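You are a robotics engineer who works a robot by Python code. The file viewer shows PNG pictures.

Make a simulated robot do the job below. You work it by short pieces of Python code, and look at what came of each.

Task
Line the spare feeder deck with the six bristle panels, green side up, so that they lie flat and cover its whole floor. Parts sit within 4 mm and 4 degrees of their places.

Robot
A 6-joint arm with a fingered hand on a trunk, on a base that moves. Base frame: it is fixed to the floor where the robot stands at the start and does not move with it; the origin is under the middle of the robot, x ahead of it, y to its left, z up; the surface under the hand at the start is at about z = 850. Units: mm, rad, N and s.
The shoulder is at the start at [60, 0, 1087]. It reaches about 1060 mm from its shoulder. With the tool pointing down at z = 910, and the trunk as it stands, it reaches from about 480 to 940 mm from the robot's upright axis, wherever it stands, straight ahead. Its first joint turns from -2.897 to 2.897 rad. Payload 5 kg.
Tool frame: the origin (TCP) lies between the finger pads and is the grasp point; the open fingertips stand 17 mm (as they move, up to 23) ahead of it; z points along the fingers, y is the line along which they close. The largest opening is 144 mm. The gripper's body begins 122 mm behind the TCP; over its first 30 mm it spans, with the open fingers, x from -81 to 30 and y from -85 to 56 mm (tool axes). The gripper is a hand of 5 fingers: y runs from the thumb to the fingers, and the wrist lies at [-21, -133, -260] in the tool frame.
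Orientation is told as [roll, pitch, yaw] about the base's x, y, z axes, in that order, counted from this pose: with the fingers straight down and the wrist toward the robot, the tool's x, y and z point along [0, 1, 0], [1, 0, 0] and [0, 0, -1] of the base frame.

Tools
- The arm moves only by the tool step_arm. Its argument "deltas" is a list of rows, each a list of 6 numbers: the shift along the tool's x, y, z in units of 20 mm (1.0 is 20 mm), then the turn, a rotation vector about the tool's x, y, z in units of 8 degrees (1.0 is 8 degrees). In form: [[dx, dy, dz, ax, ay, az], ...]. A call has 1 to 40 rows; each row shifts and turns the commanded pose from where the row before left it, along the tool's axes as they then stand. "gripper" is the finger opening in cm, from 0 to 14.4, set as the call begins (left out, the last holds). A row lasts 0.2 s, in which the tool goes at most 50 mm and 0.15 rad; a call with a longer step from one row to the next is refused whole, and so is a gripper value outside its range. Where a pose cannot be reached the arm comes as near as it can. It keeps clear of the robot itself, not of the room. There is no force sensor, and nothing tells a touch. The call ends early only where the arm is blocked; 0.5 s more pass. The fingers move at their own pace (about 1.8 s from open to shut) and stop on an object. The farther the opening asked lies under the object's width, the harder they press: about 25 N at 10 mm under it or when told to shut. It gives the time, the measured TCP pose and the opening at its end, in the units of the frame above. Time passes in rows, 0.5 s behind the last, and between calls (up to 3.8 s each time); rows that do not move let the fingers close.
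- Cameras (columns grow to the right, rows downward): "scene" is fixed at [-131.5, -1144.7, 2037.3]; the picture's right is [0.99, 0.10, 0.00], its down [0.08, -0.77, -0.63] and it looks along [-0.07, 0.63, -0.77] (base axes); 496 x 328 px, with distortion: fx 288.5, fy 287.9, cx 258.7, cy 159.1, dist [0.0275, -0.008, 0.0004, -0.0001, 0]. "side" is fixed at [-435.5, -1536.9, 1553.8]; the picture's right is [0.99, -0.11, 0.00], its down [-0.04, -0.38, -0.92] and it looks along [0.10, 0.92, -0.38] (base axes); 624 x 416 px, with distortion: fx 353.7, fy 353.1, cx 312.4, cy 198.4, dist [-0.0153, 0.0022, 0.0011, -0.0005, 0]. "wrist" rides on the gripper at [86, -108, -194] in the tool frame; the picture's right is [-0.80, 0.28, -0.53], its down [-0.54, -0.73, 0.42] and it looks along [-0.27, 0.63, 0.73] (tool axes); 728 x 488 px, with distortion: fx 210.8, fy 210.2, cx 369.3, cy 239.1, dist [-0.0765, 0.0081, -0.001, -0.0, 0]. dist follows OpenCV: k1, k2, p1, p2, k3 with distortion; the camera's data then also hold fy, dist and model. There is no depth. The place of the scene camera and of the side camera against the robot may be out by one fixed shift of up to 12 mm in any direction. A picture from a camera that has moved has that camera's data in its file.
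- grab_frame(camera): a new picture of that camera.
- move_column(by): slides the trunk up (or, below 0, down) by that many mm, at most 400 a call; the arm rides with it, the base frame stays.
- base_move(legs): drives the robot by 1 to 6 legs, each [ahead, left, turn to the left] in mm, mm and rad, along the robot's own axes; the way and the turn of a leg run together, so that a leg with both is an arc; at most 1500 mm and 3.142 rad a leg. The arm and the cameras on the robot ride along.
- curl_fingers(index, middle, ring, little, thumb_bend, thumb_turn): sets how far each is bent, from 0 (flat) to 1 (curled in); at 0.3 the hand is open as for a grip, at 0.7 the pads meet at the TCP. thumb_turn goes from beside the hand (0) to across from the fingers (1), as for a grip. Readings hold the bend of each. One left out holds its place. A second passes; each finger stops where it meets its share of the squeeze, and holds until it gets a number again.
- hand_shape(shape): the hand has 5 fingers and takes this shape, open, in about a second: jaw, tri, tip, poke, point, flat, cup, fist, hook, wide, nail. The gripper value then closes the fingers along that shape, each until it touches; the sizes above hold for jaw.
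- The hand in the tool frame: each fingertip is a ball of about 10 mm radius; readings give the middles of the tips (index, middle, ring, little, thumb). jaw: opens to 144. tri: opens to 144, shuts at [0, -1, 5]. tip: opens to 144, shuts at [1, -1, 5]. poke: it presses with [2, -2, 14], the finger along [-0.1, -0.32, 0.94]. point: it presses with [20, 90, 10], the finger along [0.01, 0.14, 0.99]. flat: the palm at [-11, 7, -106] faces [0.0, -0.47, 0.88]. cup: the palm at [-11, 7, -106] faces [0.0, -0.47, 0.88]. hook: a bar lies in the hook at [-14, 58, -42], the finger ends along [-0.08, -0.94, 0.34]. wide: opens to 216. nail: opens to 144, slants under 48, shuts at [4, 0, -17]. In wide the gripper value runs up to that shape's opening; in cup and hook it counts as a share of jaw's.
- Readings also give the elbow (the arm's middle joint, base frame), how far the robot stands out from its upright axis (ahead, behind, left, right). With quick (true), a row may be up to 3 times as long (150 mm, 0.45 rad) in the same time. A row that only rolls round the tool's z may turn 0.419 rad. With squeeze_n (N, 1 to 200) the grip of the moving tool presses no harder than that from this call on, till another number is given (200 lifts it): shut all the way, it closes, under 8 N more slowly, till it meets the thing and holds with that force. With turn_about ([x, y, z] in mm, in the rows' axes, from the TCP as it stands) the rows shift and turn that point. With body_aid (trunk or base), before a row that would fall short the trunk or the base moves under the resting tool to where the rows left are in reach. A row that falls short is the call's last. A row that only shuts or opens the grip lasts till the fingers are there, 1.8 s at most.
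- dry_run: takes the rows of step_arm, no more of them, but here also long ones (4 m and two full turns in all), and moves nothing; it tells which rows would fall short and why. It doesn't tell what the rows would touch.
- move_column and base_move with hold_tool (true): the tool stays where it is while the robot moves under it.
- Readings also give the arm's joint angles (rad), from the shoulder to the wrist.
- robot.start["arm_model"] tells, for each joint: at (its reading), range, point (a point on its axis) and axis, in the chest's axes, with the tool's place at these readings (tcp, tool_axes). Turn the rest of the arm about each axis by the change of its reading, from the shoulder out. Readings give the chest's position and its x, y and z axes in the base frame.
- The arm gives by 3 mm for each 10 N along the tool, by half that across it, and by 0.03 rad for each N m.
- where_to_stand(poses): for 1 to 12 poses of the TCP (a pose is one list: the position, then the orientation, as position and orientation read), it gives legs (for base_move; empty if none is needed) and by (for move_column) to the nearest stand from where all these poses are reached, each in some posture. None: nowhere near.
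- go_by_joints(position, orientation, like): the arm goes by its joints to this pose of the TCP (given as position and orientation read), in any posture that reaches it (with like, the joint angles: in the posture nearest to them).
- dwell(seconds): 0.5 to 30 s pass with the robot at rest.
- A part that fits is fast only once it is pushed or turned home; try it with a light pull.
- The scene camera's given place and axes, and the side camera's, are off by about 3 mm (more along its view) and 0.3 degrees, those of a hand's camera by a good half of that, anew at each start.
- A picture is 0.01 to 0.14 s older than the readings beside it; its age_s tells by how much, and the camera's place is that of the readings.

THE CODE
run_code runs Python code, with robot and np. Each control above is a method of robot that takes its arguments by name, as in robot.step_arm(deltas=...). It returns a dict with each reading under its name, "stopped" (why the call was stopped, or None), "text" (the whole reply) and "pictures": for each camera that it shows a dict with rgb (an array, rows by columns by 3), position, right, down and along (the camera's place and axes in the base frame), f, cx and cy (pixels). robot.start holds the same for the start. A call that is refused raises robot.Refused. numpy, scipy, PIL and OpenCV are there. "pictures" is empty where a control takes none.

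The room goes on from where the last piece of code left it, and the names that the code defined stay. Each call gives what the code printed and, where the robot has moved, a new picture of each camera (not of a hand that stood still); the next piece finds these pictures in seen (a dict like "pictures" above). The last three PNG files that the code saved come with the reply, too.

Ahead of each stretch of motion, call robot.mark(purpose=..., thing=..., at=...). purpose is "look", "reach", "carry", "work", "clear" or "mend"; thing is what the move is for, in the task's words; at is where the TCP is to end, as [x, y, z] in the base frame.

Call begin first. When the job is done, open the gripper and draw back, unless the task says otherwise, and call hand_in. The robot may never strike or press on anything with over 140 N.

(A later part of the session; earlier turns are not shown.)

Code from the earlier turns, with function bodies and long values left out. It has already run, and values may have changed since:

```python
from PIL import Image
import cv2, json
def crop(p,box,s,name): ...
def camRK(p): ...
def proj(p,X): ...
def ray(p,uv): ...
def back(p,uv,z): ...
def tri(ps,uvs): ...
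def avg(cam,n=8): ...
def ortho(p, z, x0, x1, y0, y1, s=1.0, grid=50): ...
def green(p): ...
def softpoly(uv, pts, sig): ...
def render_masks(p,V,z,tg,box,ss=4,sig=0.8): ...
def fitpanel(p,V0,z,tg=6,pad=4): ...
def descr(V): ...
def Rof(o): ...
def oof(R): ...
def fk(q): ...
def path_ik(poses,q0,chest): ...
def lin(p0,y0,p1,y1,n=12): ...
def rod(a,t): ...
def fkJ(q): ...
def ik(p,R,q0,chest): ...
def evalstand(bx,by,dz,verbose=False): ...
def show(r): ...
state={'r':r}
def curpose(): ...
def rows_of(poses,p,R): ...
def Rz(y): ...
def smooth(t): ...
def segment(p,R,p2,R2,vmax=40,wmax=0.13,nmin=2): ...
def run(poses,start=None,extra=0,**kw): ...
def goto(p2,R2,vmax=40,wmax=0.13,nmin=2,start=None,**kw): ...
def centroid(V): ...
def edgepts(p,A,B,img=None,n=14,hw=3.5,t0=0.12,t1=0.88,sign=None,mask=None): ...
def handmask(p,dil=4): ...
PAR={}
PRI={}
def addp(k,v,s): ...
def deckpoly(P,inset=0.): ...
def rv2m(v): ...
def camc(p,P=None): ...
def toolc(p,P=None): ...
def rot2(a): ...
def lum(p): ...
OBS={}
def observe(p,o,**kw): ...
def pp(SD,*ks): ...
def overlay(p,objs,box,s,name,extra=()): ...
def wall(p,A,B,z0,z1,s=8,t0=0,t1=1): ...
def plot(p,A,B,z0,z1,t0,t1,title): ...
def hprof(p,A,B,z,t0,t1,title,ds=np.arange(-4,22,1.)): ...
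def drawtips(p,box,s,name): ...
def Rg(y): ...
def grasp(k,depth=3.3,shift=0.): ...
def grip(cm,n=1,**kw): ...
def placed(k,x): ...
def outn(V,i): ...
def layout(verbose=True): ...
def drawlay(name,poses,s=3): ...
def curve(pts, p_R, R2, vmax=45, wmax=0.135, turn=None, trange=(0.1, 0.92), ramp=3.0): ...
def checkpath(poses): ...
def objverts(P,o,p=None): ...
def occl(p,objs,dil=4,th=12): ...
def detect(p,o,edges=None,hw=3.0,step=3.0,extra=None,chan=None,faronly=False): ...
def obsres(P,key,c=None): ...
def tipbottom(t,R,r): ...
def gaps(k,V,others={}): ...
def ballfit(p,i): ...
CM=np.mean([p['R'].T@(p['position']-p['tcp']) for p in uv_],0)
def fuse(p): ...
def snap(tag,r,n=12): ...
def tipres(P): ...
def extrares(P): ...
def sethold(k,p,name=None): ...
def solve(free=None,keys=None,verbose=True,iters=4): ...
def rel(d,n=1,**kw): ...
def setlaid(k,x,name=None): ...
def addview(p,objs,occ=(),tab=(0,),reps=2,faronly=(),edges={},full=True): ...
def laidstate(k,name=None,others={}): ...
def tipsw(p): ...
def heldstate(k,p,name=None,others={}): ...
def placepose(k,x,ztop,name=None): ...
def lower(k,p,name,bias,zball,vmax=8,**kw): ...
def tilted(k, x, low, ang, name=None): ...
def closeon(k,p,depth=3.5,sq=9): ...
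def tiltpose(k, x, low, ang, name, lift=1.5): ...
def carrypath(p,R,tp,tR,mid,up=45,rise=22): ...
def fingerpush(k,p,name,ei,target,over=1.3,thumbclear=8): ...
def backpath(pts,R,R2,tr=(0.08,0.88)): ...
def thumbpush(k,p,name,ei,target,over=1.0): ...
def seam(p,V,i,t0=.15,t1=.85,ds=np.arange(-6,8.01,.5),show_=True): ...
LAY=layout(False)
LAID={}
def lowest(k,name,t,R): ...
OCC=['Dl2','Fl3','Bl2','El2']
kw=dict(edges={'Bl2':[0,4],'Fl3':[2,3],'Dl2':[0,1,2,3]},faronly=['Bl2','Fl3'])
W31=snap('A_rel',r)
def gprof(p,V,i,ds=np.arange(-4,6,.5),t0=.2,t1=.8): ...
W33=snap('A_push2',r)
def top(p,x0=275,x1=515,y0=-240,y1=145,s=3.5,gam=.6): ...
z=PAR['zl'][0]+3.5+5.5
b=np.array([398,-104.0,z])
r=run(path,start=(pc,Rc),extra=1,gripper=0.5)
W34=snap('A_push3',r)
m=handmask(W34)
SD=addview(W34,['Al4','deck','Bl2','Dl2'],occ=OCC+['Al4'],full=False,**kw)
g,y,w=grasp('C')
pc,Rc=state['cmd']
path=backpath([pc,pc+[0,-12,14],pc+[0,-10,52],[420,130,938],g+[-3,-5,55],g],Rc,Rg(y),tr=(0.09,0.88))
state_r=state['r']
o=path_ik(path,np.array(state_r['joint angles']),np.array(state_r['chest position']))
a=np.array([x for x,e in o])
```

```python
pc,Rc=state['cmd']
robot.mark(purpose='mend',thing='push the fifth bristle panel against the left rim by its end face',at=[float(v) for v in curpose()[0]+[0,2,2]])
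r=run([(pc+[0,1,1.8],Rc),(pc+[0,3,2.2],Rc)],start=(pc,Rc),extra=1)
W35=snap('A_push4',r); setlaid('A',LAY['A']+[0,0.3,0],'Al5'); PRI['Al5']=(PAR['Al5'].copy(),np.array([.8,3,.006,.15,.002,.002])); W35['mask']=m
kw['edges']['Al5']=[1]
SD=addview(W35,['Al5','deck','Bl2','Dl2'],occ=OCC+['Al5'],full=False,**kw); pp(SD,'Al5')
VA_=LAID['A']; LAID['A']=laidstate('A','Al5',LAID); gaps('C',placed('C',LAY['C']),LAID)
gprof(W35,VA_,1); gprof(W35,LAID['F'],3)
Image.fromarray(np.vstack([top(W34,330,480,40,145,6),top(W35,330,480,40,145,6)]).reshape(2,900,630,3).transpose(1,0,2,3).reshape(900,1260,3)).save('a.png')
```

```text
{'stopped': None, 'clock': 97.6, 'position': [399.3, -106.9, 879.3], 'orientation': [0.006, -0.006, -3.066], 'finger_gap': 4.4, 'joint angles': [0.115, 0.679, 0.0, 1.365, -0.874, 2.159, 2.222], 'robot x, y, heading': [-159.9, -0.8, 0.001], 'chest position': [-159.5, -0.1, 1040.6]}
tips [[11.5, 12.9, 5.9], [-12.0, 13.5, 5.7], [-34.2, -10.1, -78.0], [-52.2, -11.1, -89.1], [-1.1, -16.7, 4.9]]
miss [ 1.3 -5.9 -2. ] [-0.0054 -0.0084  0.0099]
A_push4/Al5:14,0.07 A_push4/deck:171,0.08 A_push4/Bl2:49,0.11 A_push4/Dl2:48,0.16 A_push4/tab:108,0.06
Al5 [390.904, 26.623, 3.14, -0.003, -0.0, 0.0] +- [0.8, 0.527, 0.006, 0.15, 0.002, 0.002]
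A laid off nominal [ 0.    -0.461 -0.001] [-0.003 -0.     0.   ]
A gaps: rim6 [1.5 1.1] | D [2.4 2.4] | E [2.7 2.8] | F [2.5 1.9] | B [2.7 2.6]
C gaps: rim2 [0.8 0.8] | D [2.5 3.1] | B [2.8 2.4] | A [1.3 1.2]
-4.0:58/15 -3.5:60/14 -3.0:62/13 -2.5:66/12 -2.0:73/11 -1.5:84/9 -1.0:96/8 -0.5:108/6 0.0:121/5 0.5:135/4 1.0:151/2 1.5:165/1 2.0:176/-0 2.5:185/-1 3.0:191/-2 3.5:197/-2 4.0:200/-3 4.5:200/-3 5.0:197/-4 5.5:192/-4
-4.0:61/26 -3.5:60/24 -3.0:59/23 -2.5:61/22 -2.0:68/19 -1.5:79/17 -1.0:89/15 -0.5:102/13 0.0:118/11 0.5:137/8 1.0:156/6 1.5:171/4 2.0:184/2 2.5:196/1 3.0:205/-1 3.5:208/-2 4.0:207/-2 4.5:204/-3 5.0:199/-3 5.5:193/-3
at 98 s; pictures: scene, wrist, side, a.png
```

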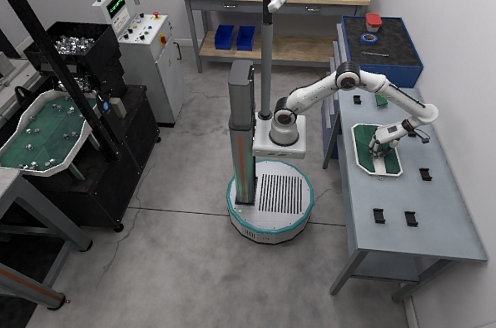

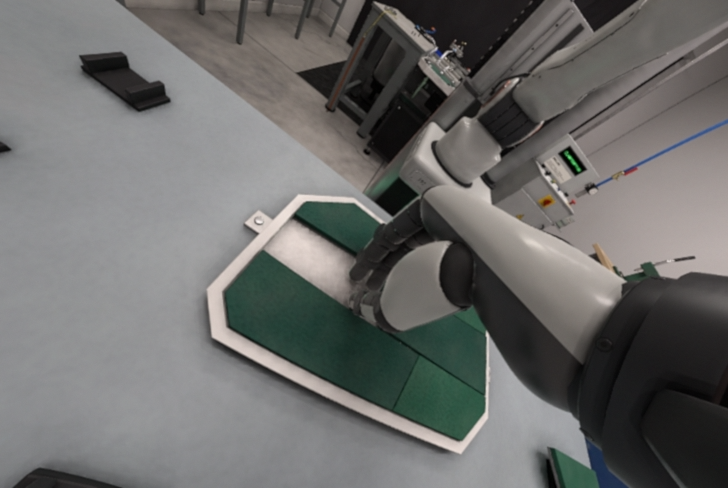

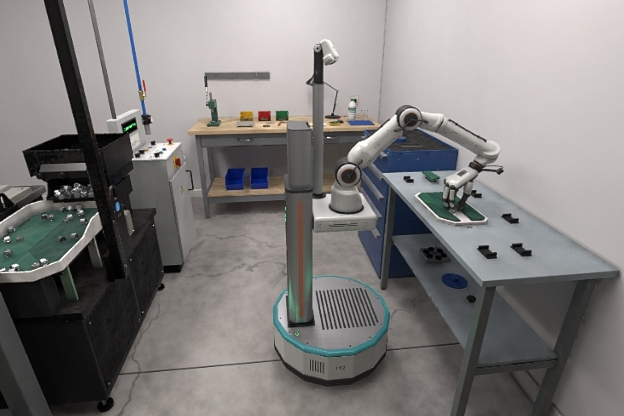

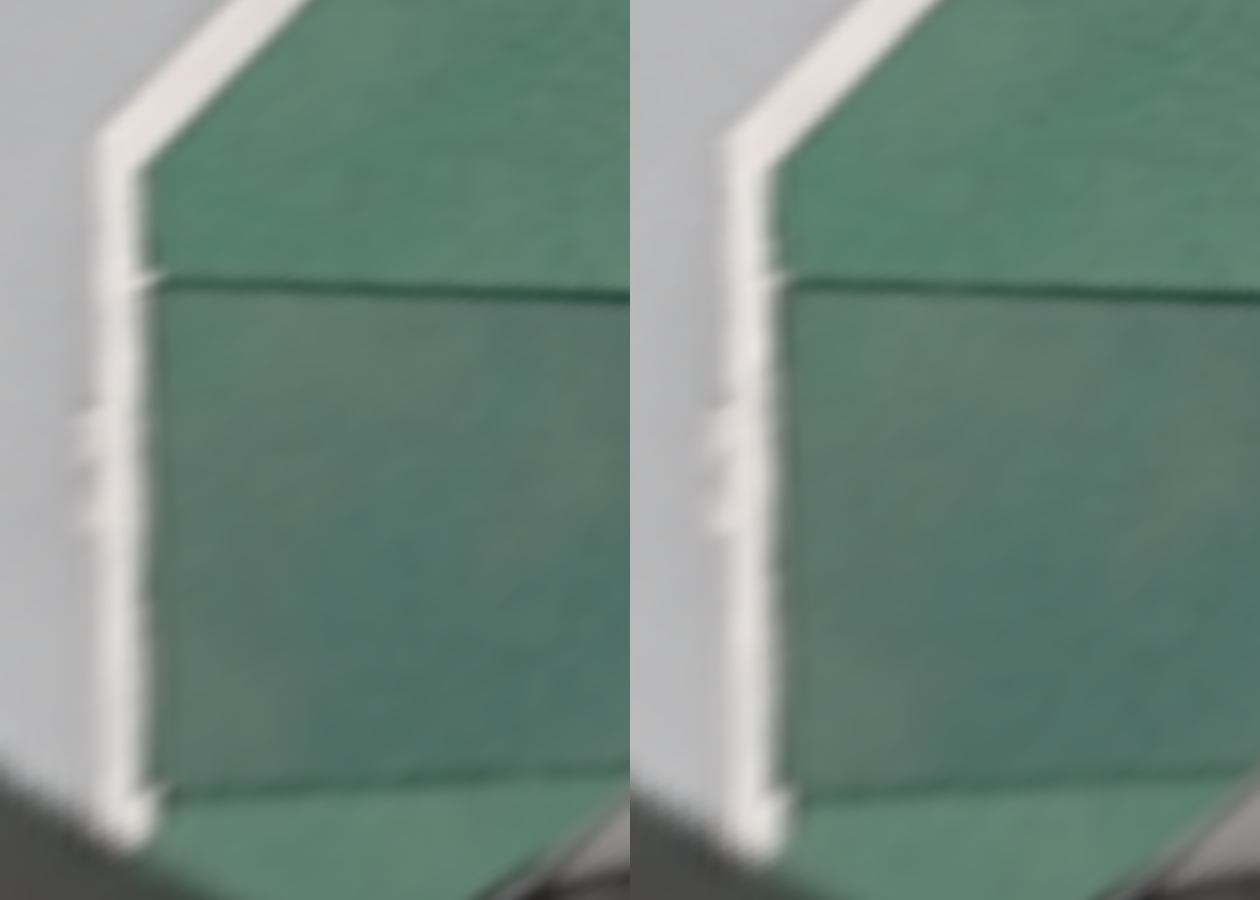

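```python
pc,Rc=state['cmd']
q=pc+[0,-13,22]
robot.mark(purpose='clear',thing='fifth bristle panel',at=[float(v) for v in q])
r=run([(pc+[0,-8,1],Rc),(pc+[0,-13,10],Rc),(q,Rc)],start=(pc,Rc),extra=1)
W36=snap('A_clear',r); setlaid('A',LAY['A']+[0,0.3,0],'Al6')
g,y,w=grasp('C'); g[2]-=0.2
p,R=toolc(W36)
path=backpath([p,p+[0,15,34],[420,130,938],g+[-3,-5,55],g],R,Rg(y),tr=(0.03,0.88)); checkpath(path)
robot.mark(purpose='reach',thing='sixth bristle panel (middle-right place)',at=[float(v) for v in g])
r=run(path,start=(p,R),extra=1,gripper=9.2)
W37=snap('C_at',r)
SD=addview(W37,['C','deck'],occ=['Dl2','Fl3','Bl2','El2','Al5'],tab=(0,2))
pp(SD,'zp','vC_at','VC'); print(grasp('C'),toolc(W37)[0])
overlay(W37,['C','deck','din','El2','Al5','Fl3'],(130,130,600,488),3,'a.png')
```

```text
{'stopped': None, 'clock': 98.6, 'position': [398.7, -115.6, 899.7], 'orientation': [0.001, -0.008, -3.072], 'finger_gap': 6.0, 'joint angles': [0.134, 0.658, 0.0, 1.342, -0.922, 2.229, 2.159], 'robot x, y, heading': [-160.0, -0.7, 0.001], 'chest position': [-158.9, 0.9, 1040.1]}
tips [[11.5, 12.9, 5.9], [-11.8, 13.0, 5.4], [-34.2, -10.1, -78.0], [-52.2, -11.1, -89.1], [0.3, -14.6, 4.4]]
miss [ 0.7 -1.6 -3.6] [-0.0006 -0.0061  0.0039]
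rows 29 min [-0.64  0.27  1.34 -1.12  0.6   0.84] max [ 0.13  0.65  1.84 -0.8   2.27  2.15] step 0.13 err 0.0
every row is in reach
fingertips at the last pose, as now bent (base frame): [[500.0, 381.0, 877.0], [502.0, 358.0, 878.0], [480.0, 333.0, 961.0], [480.0, 316.0, 971.0], [474.0, 367.0, 879.0]]
{'stopped': None, 'clock': 104.8, 'position': [489.9, 368.7, 882.4], 'orientation': [-0.002, -0.011, 0.076], 'finger_gap': 89.6, 'joint angles': [-0.637, 0.489, 0.0, 1.662, -0.867, 0.607, 0.946], 'robot x, y, heading': [-159.9, -0.8, 0.001], 'chest position': [-159.3, 1.3, 1041.0]}
tips [[12.4, 55.2, 5.5], [-12.5, 55.6, 5.3], [-34.2, -10.1, -78.0], [-52.2, -11.1, -89.1], [0.0, -57.2, 3.9]]
miss [2.9 0.7 0.1] [-0.0022  0.0028 -0.0022]
C_at/C:57,0.08 C_at/deck:3,0.08 C_at/tab:143,0.23
zp [880.394] +- [0.551]
vC_at [-0.1182, 0.1815, 0.3343, -0.001, 0.0, -0.0004] +- [0.177, 0.158, 0.212, 0.001, 0.001, 0.001]
VC [510.972, 437.644, 520.278, 318.885, 455.816, 288.923, 459.706, 437.271] +- [0.2, 0.2, 0.156, 0.161, 0.152, 0.155, 0.189, 0.215]
(array([487.0423286 , 367.89192768, 882.39353893]), np.float64(0.0782006432272215), np.float64(58.610655595816255)) [489.27190824 369.20491457 882.51670491]
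at 105 s; pictures: scene, wrist, side, a.png
```

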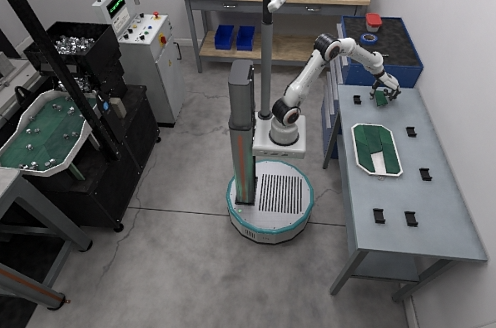

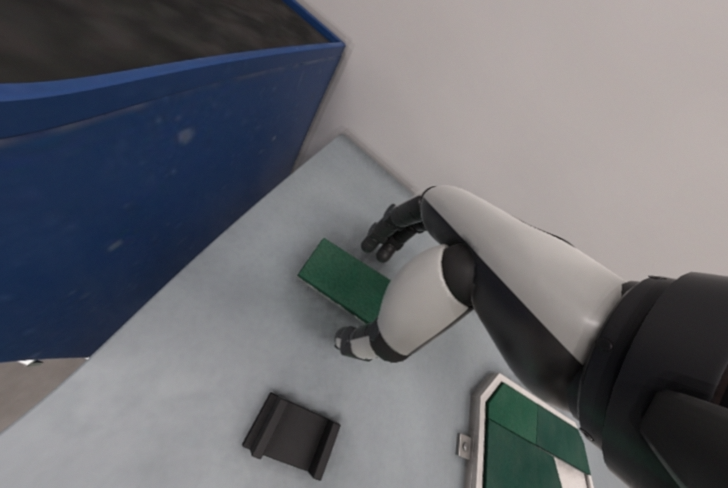

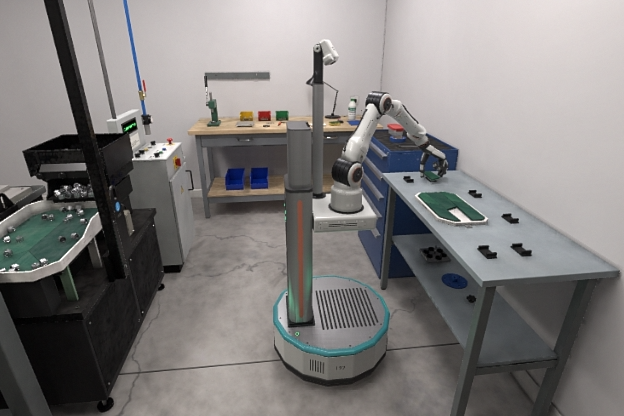

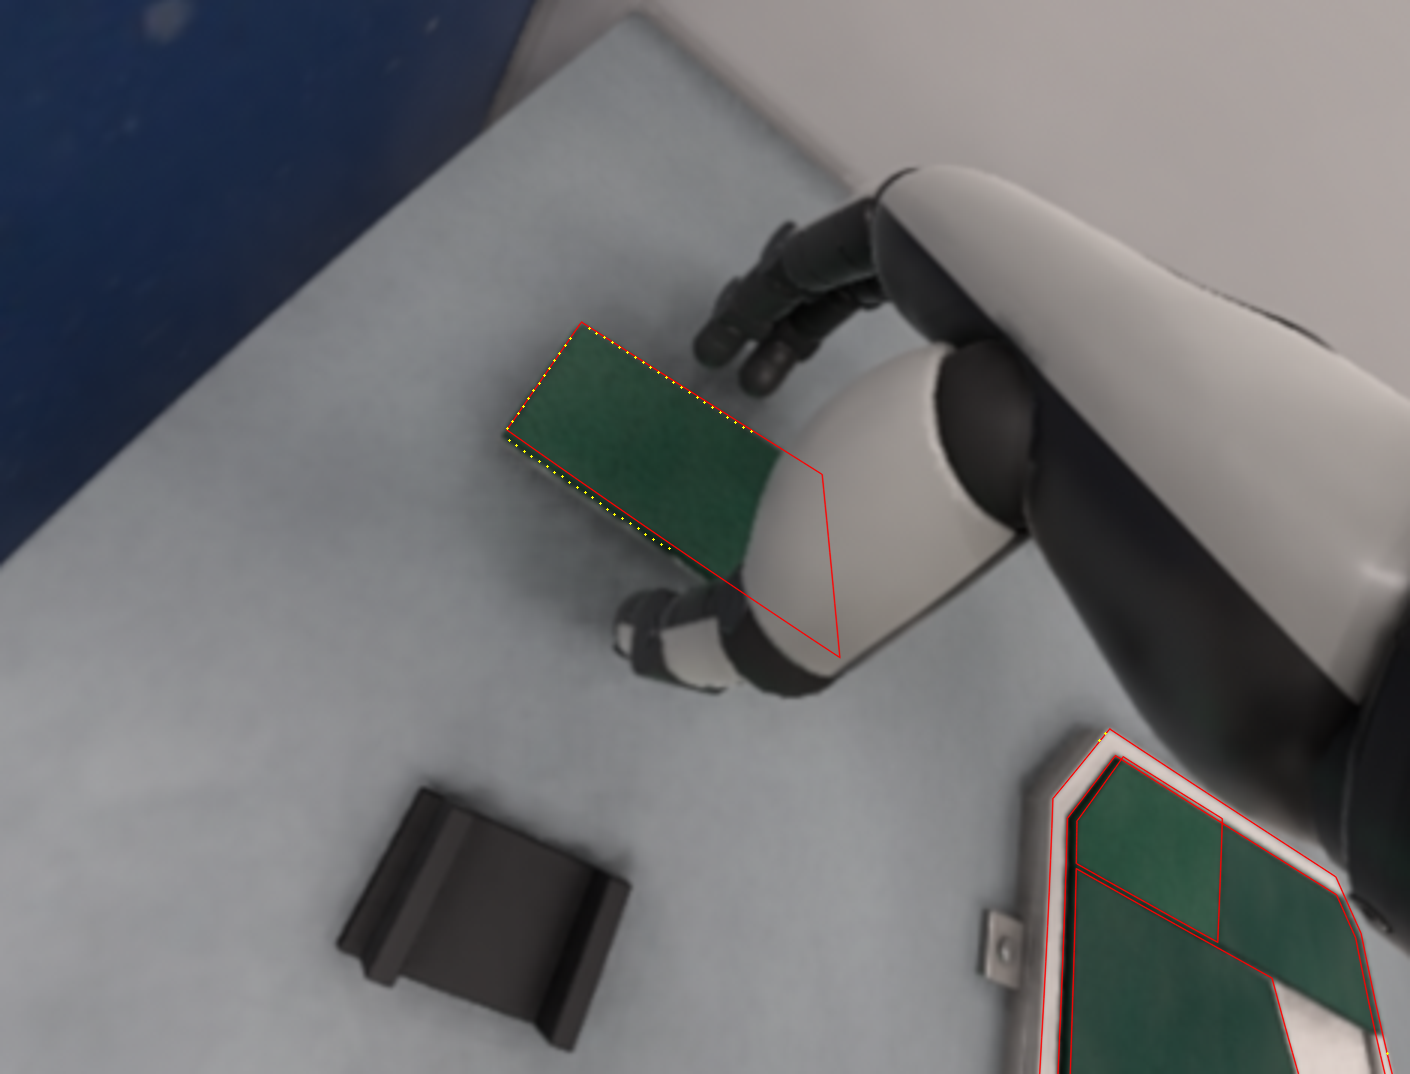

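```python
S1=avg('scene',16); S1['tag']='S1'
W37['mask']=handmask(W37)
for rep in range(2):
    observe(W37,'deck',edges=[0,6,7],hw=2); SD=solve(free=['vC_at'],keys=[k for k in OBS if k[0]=='C_at'],verbose='C_at')
VA_=placed('A',LAY['A']); print(np.round(VA_,1))
print('W37');gprof(W37,VA_,3,ds=np.arange(-8,9,1.),t0=.1,t1=.6)
print('W33');gprof(W33,VA_,3,ds=np.arange(-4,5,.5))
Image.fromarray(np.vstack([top(W36),top(W37)])).save('a.png')
print('scene');gprof(S1,VA_,3,ds=np.arange(-12,13,2.))
```

```text
C_at/C:57,0.07 C_at/deck:42,0.05 C_at/tab:143,0.08
C_at/C:57,0.07 C_at/deck:42,0.05 C_at/tab:143,0.08
[[362.7 -96.3]
 [346.7 121.5]
 [431.9 122.3]
 [427.1 -66.5]]
W37
-8.0:52/14 -7.0:52/14 -6.0:52/13 -5.0:55/12 -4.0:61/11 -3.0:70/9 -2.0:83/7 -1.0:100/6 0.0:118/4 1.0:136/2 2.0:153/1 3.0:168/-1 4.0:180/-2 5.0:188/-3 6.0:193/-4 7.0:195/-4 8.0:196/-5
W33
-4.0:59/19 -3.5:59/19 -3.0:59/19 -2.5:59/19 -2.0:59/19 -1.5:58/18 -1.0:56/17 -0.5:52/15 0.0:50/12 0.5:56/9 1.0:72/5 1.5:94/2 2.0:116/-1 2.5:132/-3 3.0:141/-4 3.5:144/-4 4.0:147/-5 4.5:149/-5
scene
-12.0:67/20 -10.0:68/20 -8.0:68/19 -6.0:65/18 -4.0:59/16 -2.0:49/14 0.0:41/12 2.0:42/10 4.0:57/7 6.0:86/5 8.0:121/2 10.0:154/1 12.0:176/-1
at 105 s; pictures: a.png
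```

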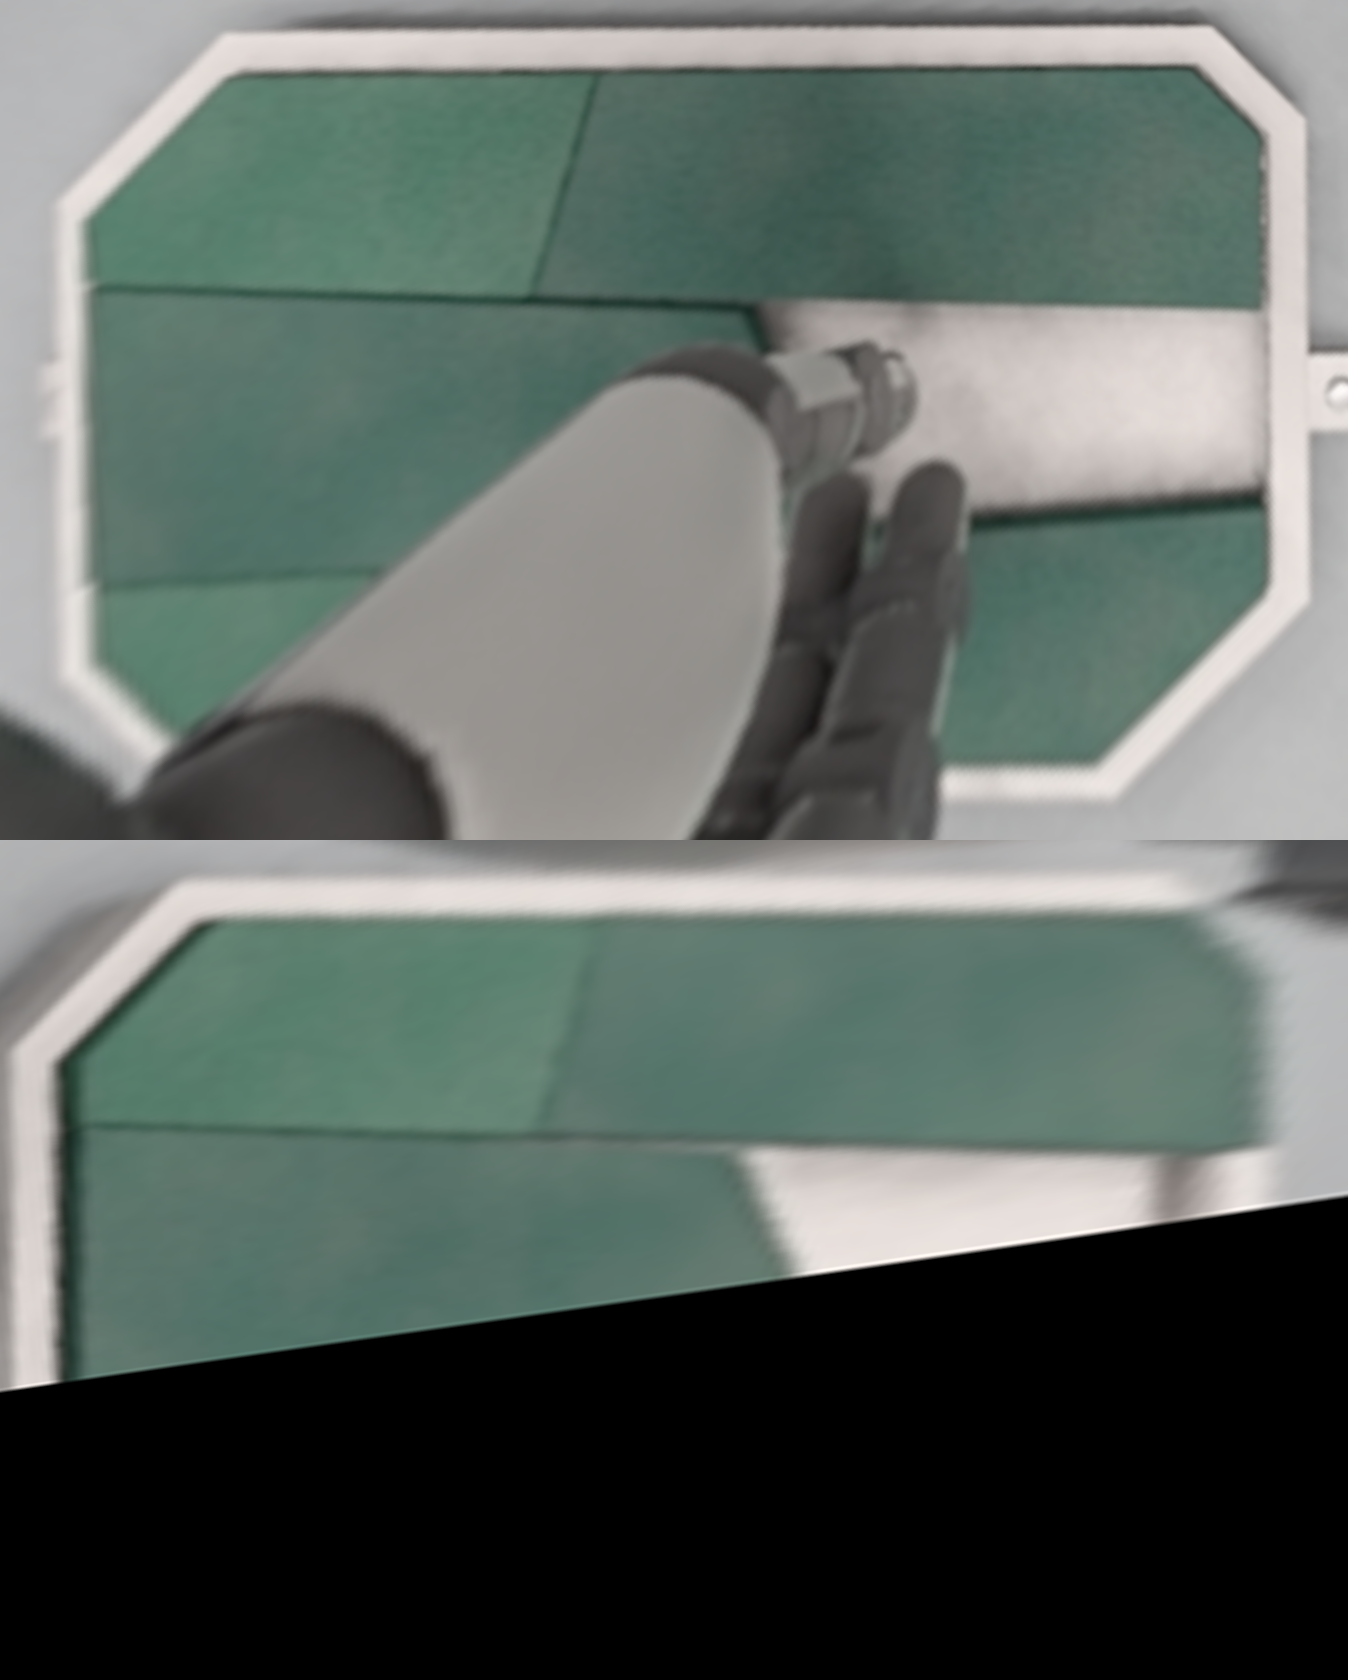

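```python
W36['mask']=m; kw['edges']['Al6']=[1]; PRI['Al6']=(PAR['Al6'].copy(),np.array([.8,3,.006,.15,.002,.002]))
SD=addview(W36,['Al6','deck','Bl2','Dl2'],occ=OCC+['Al6'],full=False,**kw); pp(SD,'Al6')
print('A slant');gprof(W36,VA_,3,ds=np.arange(-5,7,.5),t0=.04,t1=.14)
print('D far');gprof(W36,LAID['D'],0,ds=np.arange(-5,7,.5),t0=.6,t1=.9)
print('W31 slant');gprof(W31,VA_,3,ds=np.arange(-3,4,.5),t0=.04,t1=.14)
for t0 in (.05,.45,.85):
    seam(W36,VA_,2,t0,t0+.1)
seam(W36,VA_,0,.7,.95)
a=np.vstack([top(W31,400,440,-100,-40,14),top(W33,400,440,-100,-40,14),top(W36,400,440,-100,-40,14)])
for j in range(3):
    pts=np.c_[(-40-VA_[:,1])*14,(440-VA_[:,0])*14+560*j]; cv2.line(a,tuple(pts[3].astype(int).tolist()),tuple((pts[3]+(pts[0]-pts[3])*.4).astype(int).tolist()),(255,0,0),1)
Image.fromarray(a).resize((630,1260)).save('a.png')
```

```text
A_clear/Al6:17,0.09 A_clear/deck:154,0.07 A_clear/Bl2:46,0.09 A_clear/Dl2:45,0.11 A_clear/tab:102,0.06
Al6 [390.904, 26.622, 3.14, -0.003, -0.0, 0.0] +- [0.8, 0.515, 0.005, 0.15, 0.002, 0.002]
A slant
-5.0:40/12 -4.5:40/13 -4.0:39/13 -3.5:38/13 -3.0:38/13 -2.5:37/13 -2.0:34/13 -1.5:32/13 -1.0:29/12 -0.5:25/11 0.0:21/11 0.5:18/10 1.0:15/9 1.5:13/8 2.0:13/7 2.5:13/6 3.0:15/5 3.5:17/4 4.0:20/3 4.5:22/2 5.0:26/1 5.5:30/0 6.0:32/-0 6.5:36/-0
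D far
-5.0:53/19 -4.5:53/19 -4.0:53/19 -3.5:54/19 -3.0:54/18 -2.5:54/18 -2.0:54/18 -1.5:52/17 -1.0:49/17 -0.5:45/16 0.0:39/15 0.5:33/14 1.0:27/13 1.5:22/11 2.0:19/10 2.5:17/9 3.0:17/7 3.5:19/6 4.0:22/5 4.5:26/3 5.0:32/2 5.5:39/1 6.0:48/-0 6.5:60/-1
W31 slant
-3.0:50/19 -2.5:50/19 -2.0:50/19 -1.5:50/19 -1.0:49/19 -0.5:47/17 0.0:47/15 0.5:52/11 1.0:67/8 1.5:88/4 2.0:109/1 2.5:121/-1 3.0:127/-3 3.5:130/-3
seam centre 1.02 mm outside the edge, sigma 1.23, dark width ~1.36
seam centre 0.65 mm outside the edge, sigma 1.19, dark width ~1.93
seam centre 0.43 mm outside the edge, sigma 1.42, dark width ~3.09
seam centre 0.43 mm outside the edge, sigma 1.61, dark width ~0.93
at 105 s; pictures: a.png
```

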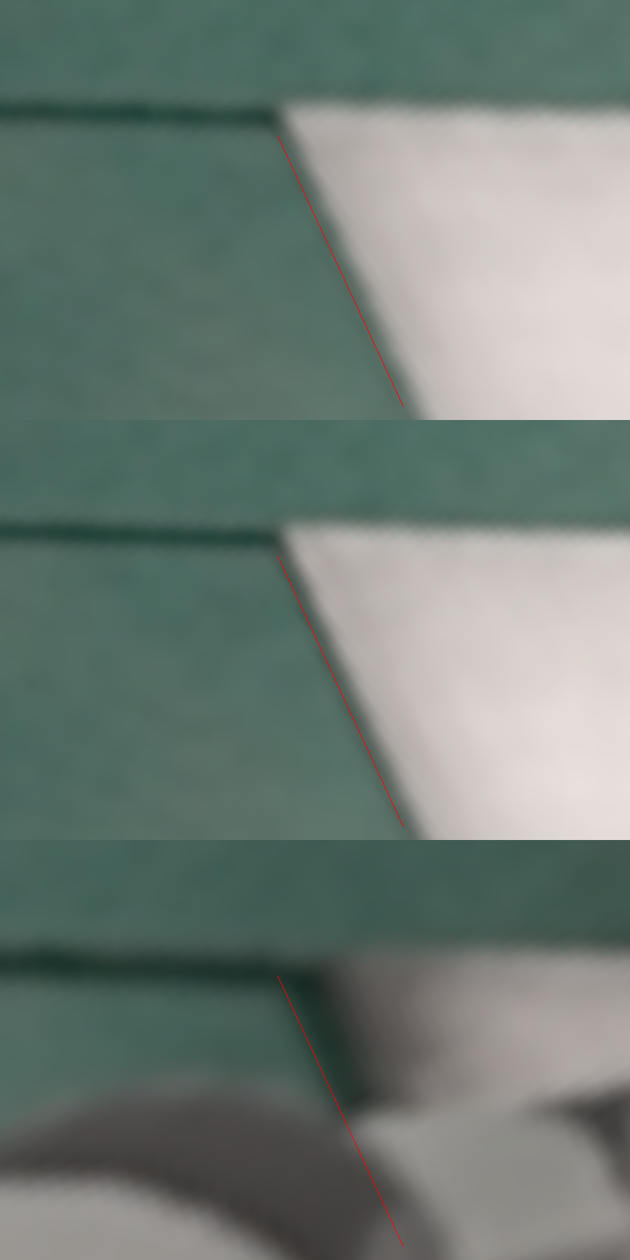

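```python
g,y,w=grasp('C',shift=-5); t,R=toolc(W37); g[2]=PAR['zp'][0]-3.0+5.0; print(g-t,w)
r=robot.step_arm(deltas=rows_of([(g,R)],t,R)+[[0]*6],gripper=(w-17)/10,squeeze_n=9); state['r']=r; show(r)
W38=snap('C_grip',r); sethold('C',W38)
SD=addview(W38,['Ch'],occ=['Ch'],tab=(0,2),full=False); pp(SD,'Ch')
LAY=layout(False); LAID['A']=placed('A',LAY['A']+[0,0.8,0])
xC=LAY['C']+[0.3,1.2,0]; gaps('C',placed('C',xC),LAID)
for a in (10,11,12):
    tp,tR=tiltpose('C',xC,-1,np.radians(a),'Ch',lift=4); print(a,tp,np.round(tipbottom(tp,tR,W38['r']),1).tolist())
overlay(W38,['Ch'],(250,200,430,370),6,'a.png')
```

```text
[-2.11733221 -6.33509468 -0.26809313] 59.134648248010535
{'stopped': None, 'clock': 105.6, 'position': [487.8, 362.7, 881.1], 'orientation': [-0.002, -0.013, 0.076], 'finger_gap': 56.5, 'joint angles': [-0.63, 0.476, 0.0, 1.686, -0.874, 0.592, 0.958], 'robot x, y, heading': [-159.9, -0.8, 0.001], 'chest position': [-159.3, 1.3, 1041.0]}
tips [[11.7, 36.7, 5.9], [-12.0, 36.8, 6.0], [-34.2, -10.1, -78.0], [-52.2, -11.1, -89.1], [-0.3, -40.6, 4.5]]
C_grip/Ch:43,0.04 C_grip/tab:139,0.24
Ch [-3.85, 4.472, -0.915, 0.004, 0.01, -0.07] +- [0.302, 0.123, 0.45, 0.007, 0.006, 0.005]
C gaps: rim2 [2. 2.] | D [2.9 3.5] | B [2.5 2. ] | A [1.4 1.4]
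10 [ 395.36897097 -143.82662704  887.7796243 ] [[359.5, -156.8, 869.8], [357.8, -133.5, 873.9], [435.8, -139.9, 873.5]]
11 [ 395.36897097 -144.28873431  889.03073926] [[359.5, -157.1, 870.9], [357.8, -133.9, 875.4], [435.8, -140.3, 874.8]]
12 [ 395.36897097 -144.77260617  890.2735988 ] [[359.5, -157.5, 871.9], [357.8, -134.3, 876.8], [435.8, -140.7, 876.1]]
at 106 s; pictures: scene, wrist, side, a.png
```

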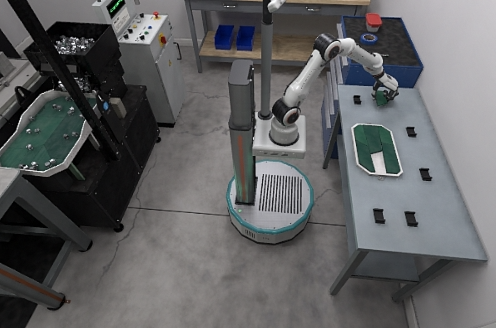

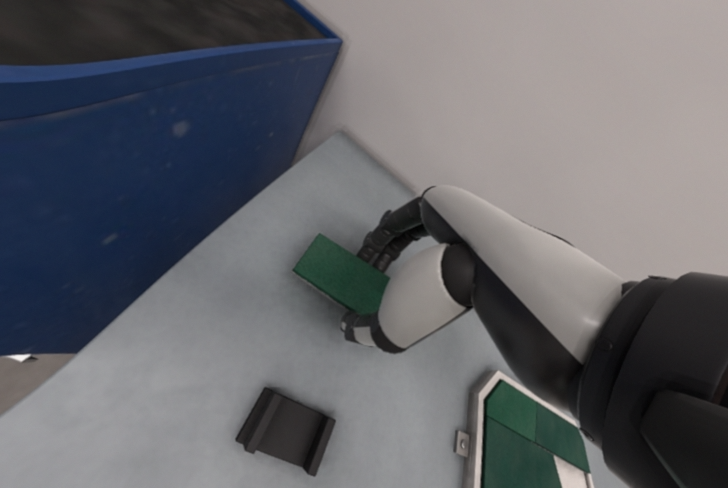

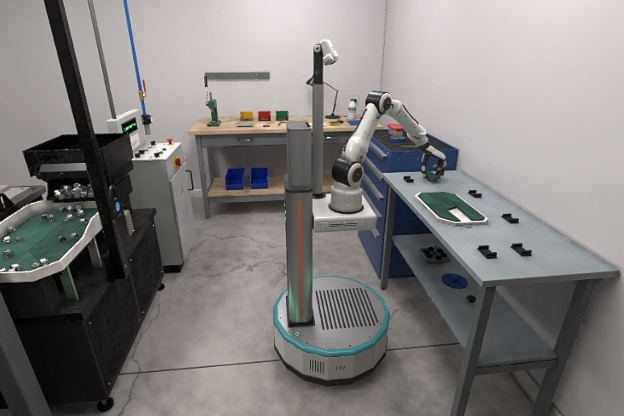

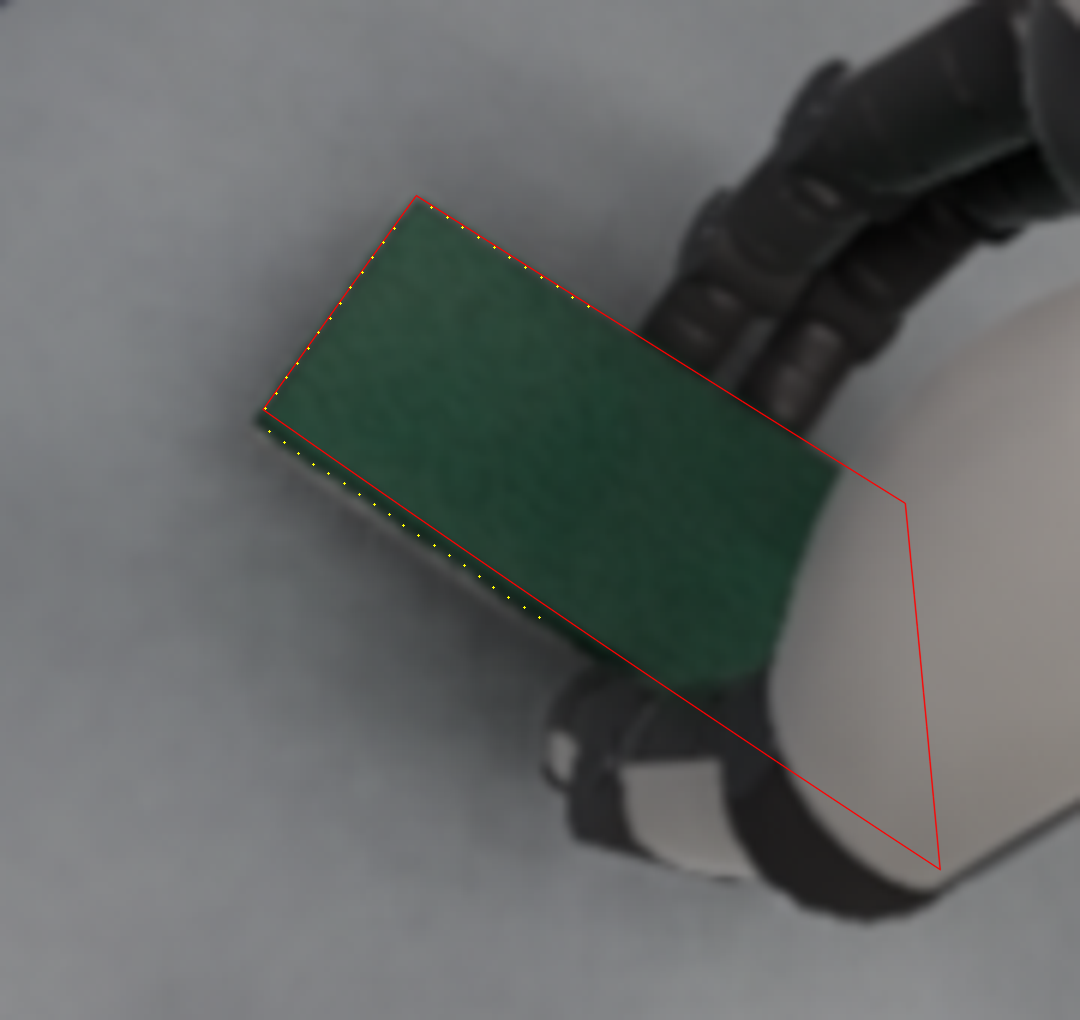

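```python
ANG=np.radians(12.5)
tp,tR=tiltpose('C',xC,-1,ANG,'Ch',lift=4.5); print(np.round(tipbottom(tp,tR,W38['r']),1).tolist())
p,R=toolc(W38); hp=tp+[0,0,12]
path=carrypath(p,R,hp,tR,(p+hp)/2+[-10,0,42],rise=28); checkpath(path)
print(np.round([lowest('C','Ch',a,b) for a,b in path]))
cy=max((a+b@CM)[1] for a,b in path); wy=max((a+b@[-21,-133,-260])[1] for a,b in path); print('max y camera',cy,'wrist',wy)
assert cy<450 and wy<400
robot.mark(purpose='carry',thing='sixth bristle panel to the middle-right of the deck',at=[float(v) for v in tp])
r=run(path,start=(p,R),extra=1)
W39=snap('C_hover',r); sethold('C',W38,'Ch2'); PAR['Ch2']=PAR['Ch'].copy()
OCC=['Dl2','Fl3','Bl2','El2','Al6']
SD=addview(W39,['Ch2','deck','Bl2','Dl2'],occ=OCC+['Ch2'],full=False,**kw)
pp(SD,'Ch','Ch2','vC_hover')
X=heldstate('C',W39,'Ch2',LAID)
overlay(W39,['Ch2','deck','din','Fl3','Dl2','Bl2','El2','Al6'],(200,150,540,470),4,'a.png')
```

```text
[[359.5, -157.6, 872.9], [357.8, -134.5, 878.0], [435.8, -141.0, 877.3]]
rows 32 min [-0.63  0.28  1.26 -1.13  0.59  0.83] max [ 0.27  0.7   1.85 -0.8   2.41  1.87] step 0.11 err 0.0
every row is in reach
fingertips at the last pose, as now bent (base frame): [[358.0, -159.0, 894.0], [357.0, -135.0, 899.0], [403.0, -128.0, 987.0], [403.0, -114.0, 1000.0], [435.0, -142.0, 898.0]]
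[876. 894. 908. 913. 915. 915. 915. 915. 915. 915. 914. 914. 914. 913.
 913. 912. 912. 911. 911. 910. 909. 909. 908. 907. 907. 906. 904. 902.
 899. 892. 881. 874.]
max y camera 439.3060286599815 wrist 330.7391046581993
{'stopped': None, 'clock': 113.0, 'position': [395.1, -146.6, 901.6], 'orientation': [-0.223, 0.008, -3.066], 'finger_gap': 55.3, 'joint angles': [0.269, 0.7, 0.0, 1.271, -0.897, 2.332, 1.862], 'robot x, y, heading': [-159.9, -0.8, 0.001], 'chest position': [-158.3, 0.9, 1040.4]}
tips [[11.8, 37.6, 4.9], [-11.9, 36.5, 5.2], [-35.6, -6.7, -93.5], [-51.9, -8.1, -99.9], [0.2, -39.5, 4.5]]
miss [-0.3 -1.6 -1.8] [ 0.0018 -0.0029  0.007 ]
C_hover/Ch2:36,0.11 C_hover/deck:140,0.05 C_hover/Bl2:14,0.07 C_hover/Dl2:13,0.04 C_hover/tab:97,0.11
Ch [-3.85, 4.472, -0.915, 0.004, 0.01, -0.07] +- 
Ch2 [-3.707, 4.74, -0.702, 0.008, 0.002, -0.069] +- [0.326, 0.124, 0.369, 0.007, 0.006, 0.006]
vC_hover [-0.0237, -0.6204, 0.2751, 0.0006, 0.0001, -0.0004] +- [0.09, 0.089, 0.152, 0.001, 0.001, 0.001]
C off nominal [-0.987 -5.185  0.008] top z [885.5 911.  917.1 885.3] tip bottoms [884.6 889.6 888.2]
C gaps: rim2 [-2.5 -2.9] | D [0.7 2.3] | B [3.3 3.6] | A [7.9 7.8]
at 113 s; pictures: scene, wrist, side, a.png
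```

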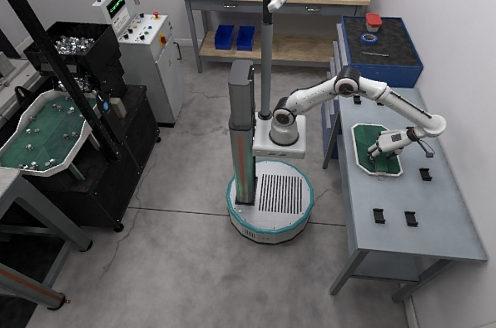

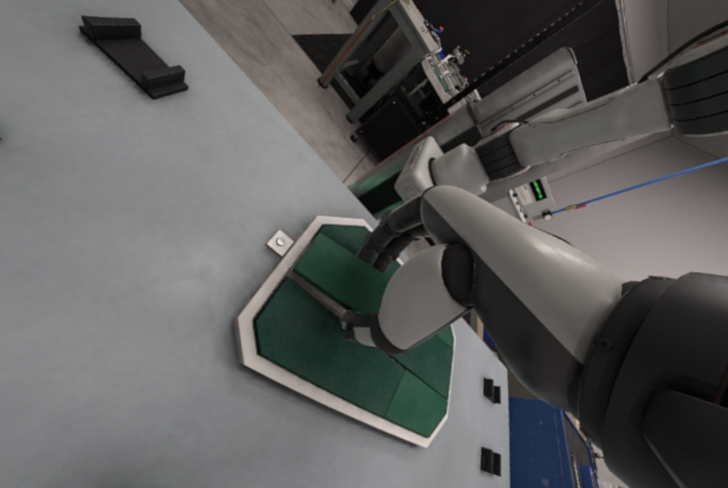

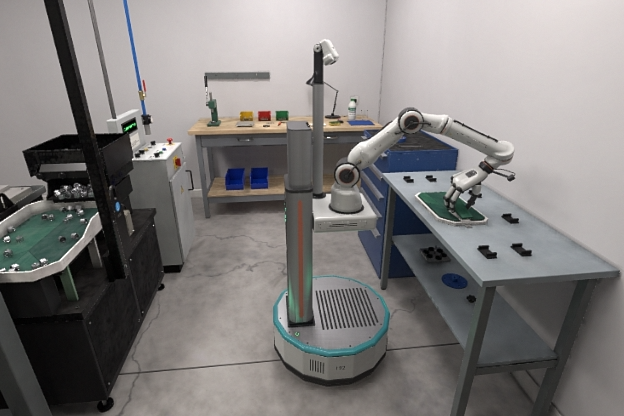

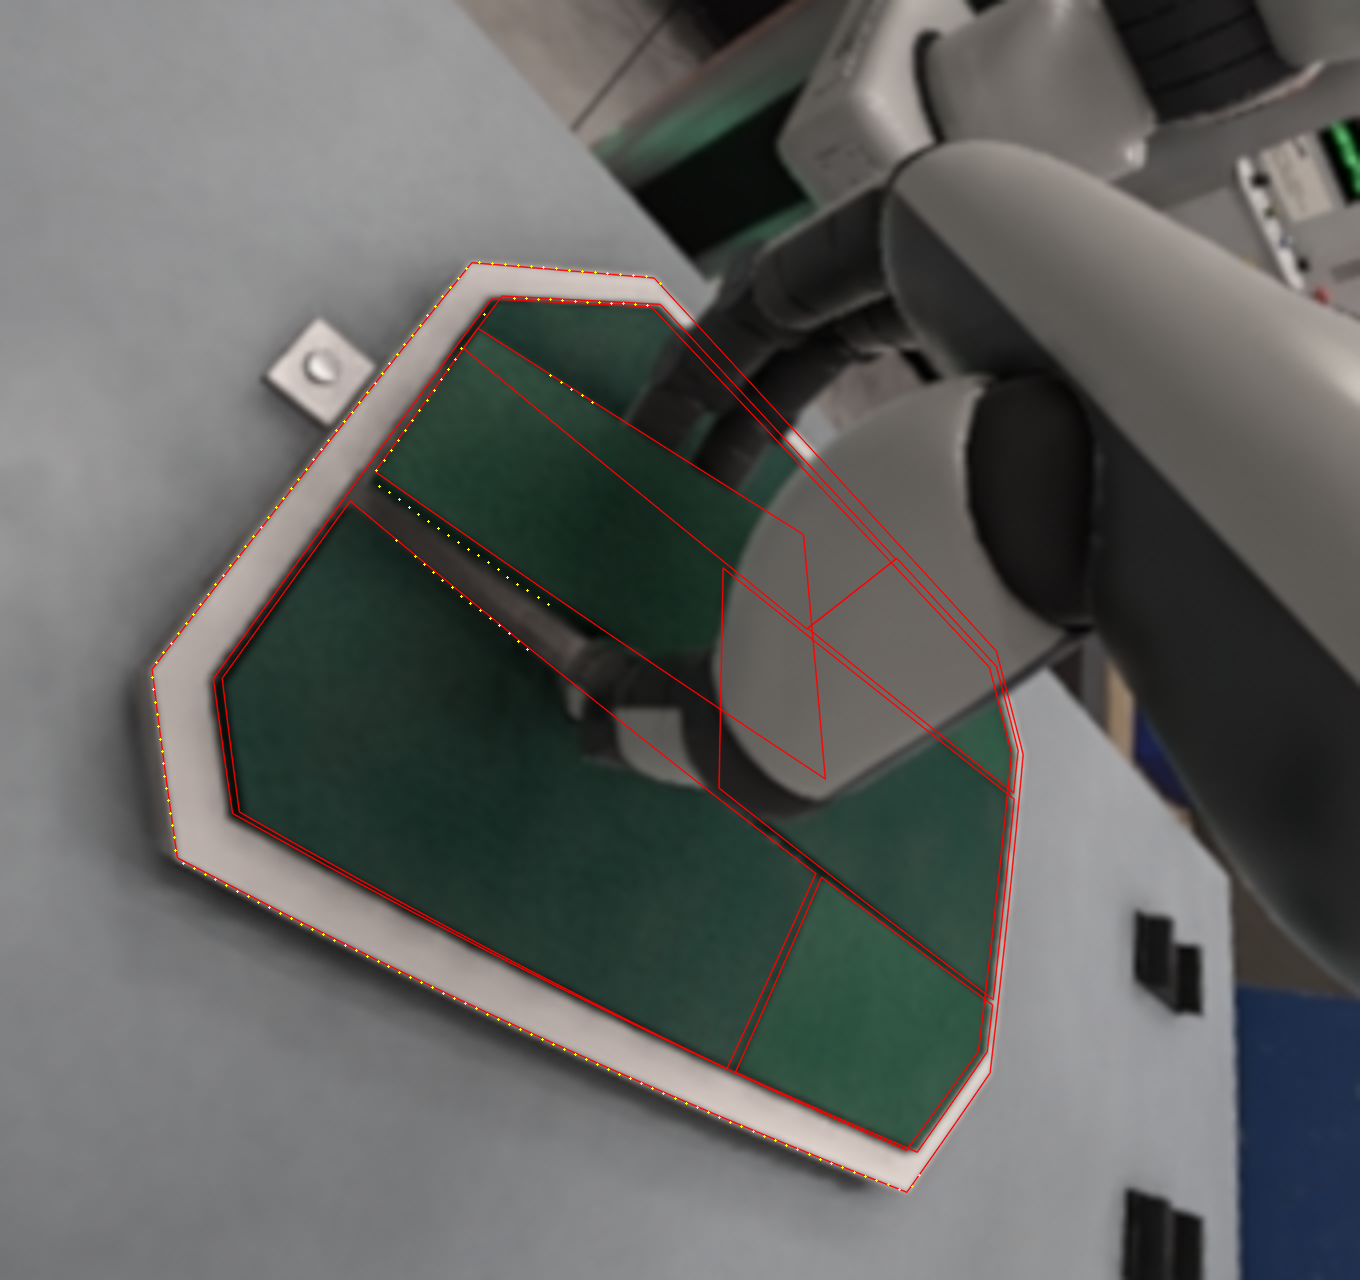

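```python
xC=LAY['C']+[0.2,1.0,0]
tp,tR=tiltpose('C',xC,-1,ANG,'Ch2',lift=4.5); t,R=toolc(W39); print(tp-t,np.round(tipbottom(tp,tR,W39['r']),1).tolist())
dz=t[2]-tp[2]
path=[(tp+[0,1.2,dz-0.5],tR),(tp+[0,1.2,dz*0.62],tR),(tp+[0,1.0,dz*0.2],tR),(tp,tR)]
r=run(path,start=(t,R),extra=2,squeeze_n=5)
W40=snap('C_low',r); sethold('C',W38,'Ch3'); PAR['Ch3']=PAR['Ch2'].copy()
SD=addview(W40,['Ch3','deck','Bl2','Dl2'],occ=OCC+['Ch3'],full=False,**kw); pp(SD,'Ch3')
X=heldstate('C',W40,'Ch3',LAID); Xb=X+objverts(PAR,'Ch3',W40)[1]*12; print('bottom z',np.round(Xb[:,2],1)); gaps('C',Xb[:,:2],LAID)
overlay(W40,['Ch3','deck','din','Dl2','Bl2','Al6'],(240,190,440,390),6,'a.png'); crop(W40,(240,190,440,390),6,'b.png')
```

```text
[  1.21159992   1.93153253 -11.0698286 ] [[358.7, -157.8, 873.3], [358.1, -134.6, 878.4], [434.8, -141.5, 877.3]]
{'stopped': None, 'clock': 114.3, 'position': [396.0, -143.2, 892.8], 'orientation': [-0.222, 0.01, -3.081], 'finger_gap': 55.4, 'joint angles': [0.269, 0.709, 0.0, 1.278, -0.864, 2.297, 1.901], 'robot x, y, heading': [-159.9, -0.8, 0.001], 'chest position': [-158.5, 1.0, 1040.4]}
tips [[11.4, 36.2, 5.7], [-13.7, 37.6, 4.9], [-36.3, -6.1, -91.8], [-52.8, -8.4, -99.3], [0.4, -40.8, 3.7]]
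miss [0.6 1.7 1.6] [-0.0039  0.0023 -0.0062]
C_low/Ch3:41,0.19 C_low/deck:144,0.06 C_low/Dl2:14,0.05 C_low/tab:92,0.08
Ch3 [-4.134, 4.504, -1.127, 0.001, 0.017, -0.07] +- [0.345, 0.127, 0.373, 0.007, 0.006, 0.006]
C off nominal [ 0.864 -2.348 -0.011] top z [875.2 901.5 908.8 875.9] tip bottoms [874.9 881.2 880.1]
C gaps: rim2 [-0.   0.6] | D [3.6 3.3] | B [2.5 0.7] | A [7.2 5.8]
bottom z [863.5 889.8 897.1 864.2]
C gaps: rim2 [2.6 3.2] | D [3.9 3.7] | B [2.4 0.5] | A [4.9 3.4]
at 114 s; pictures: scene, wrist, side, a.png, b.png
```

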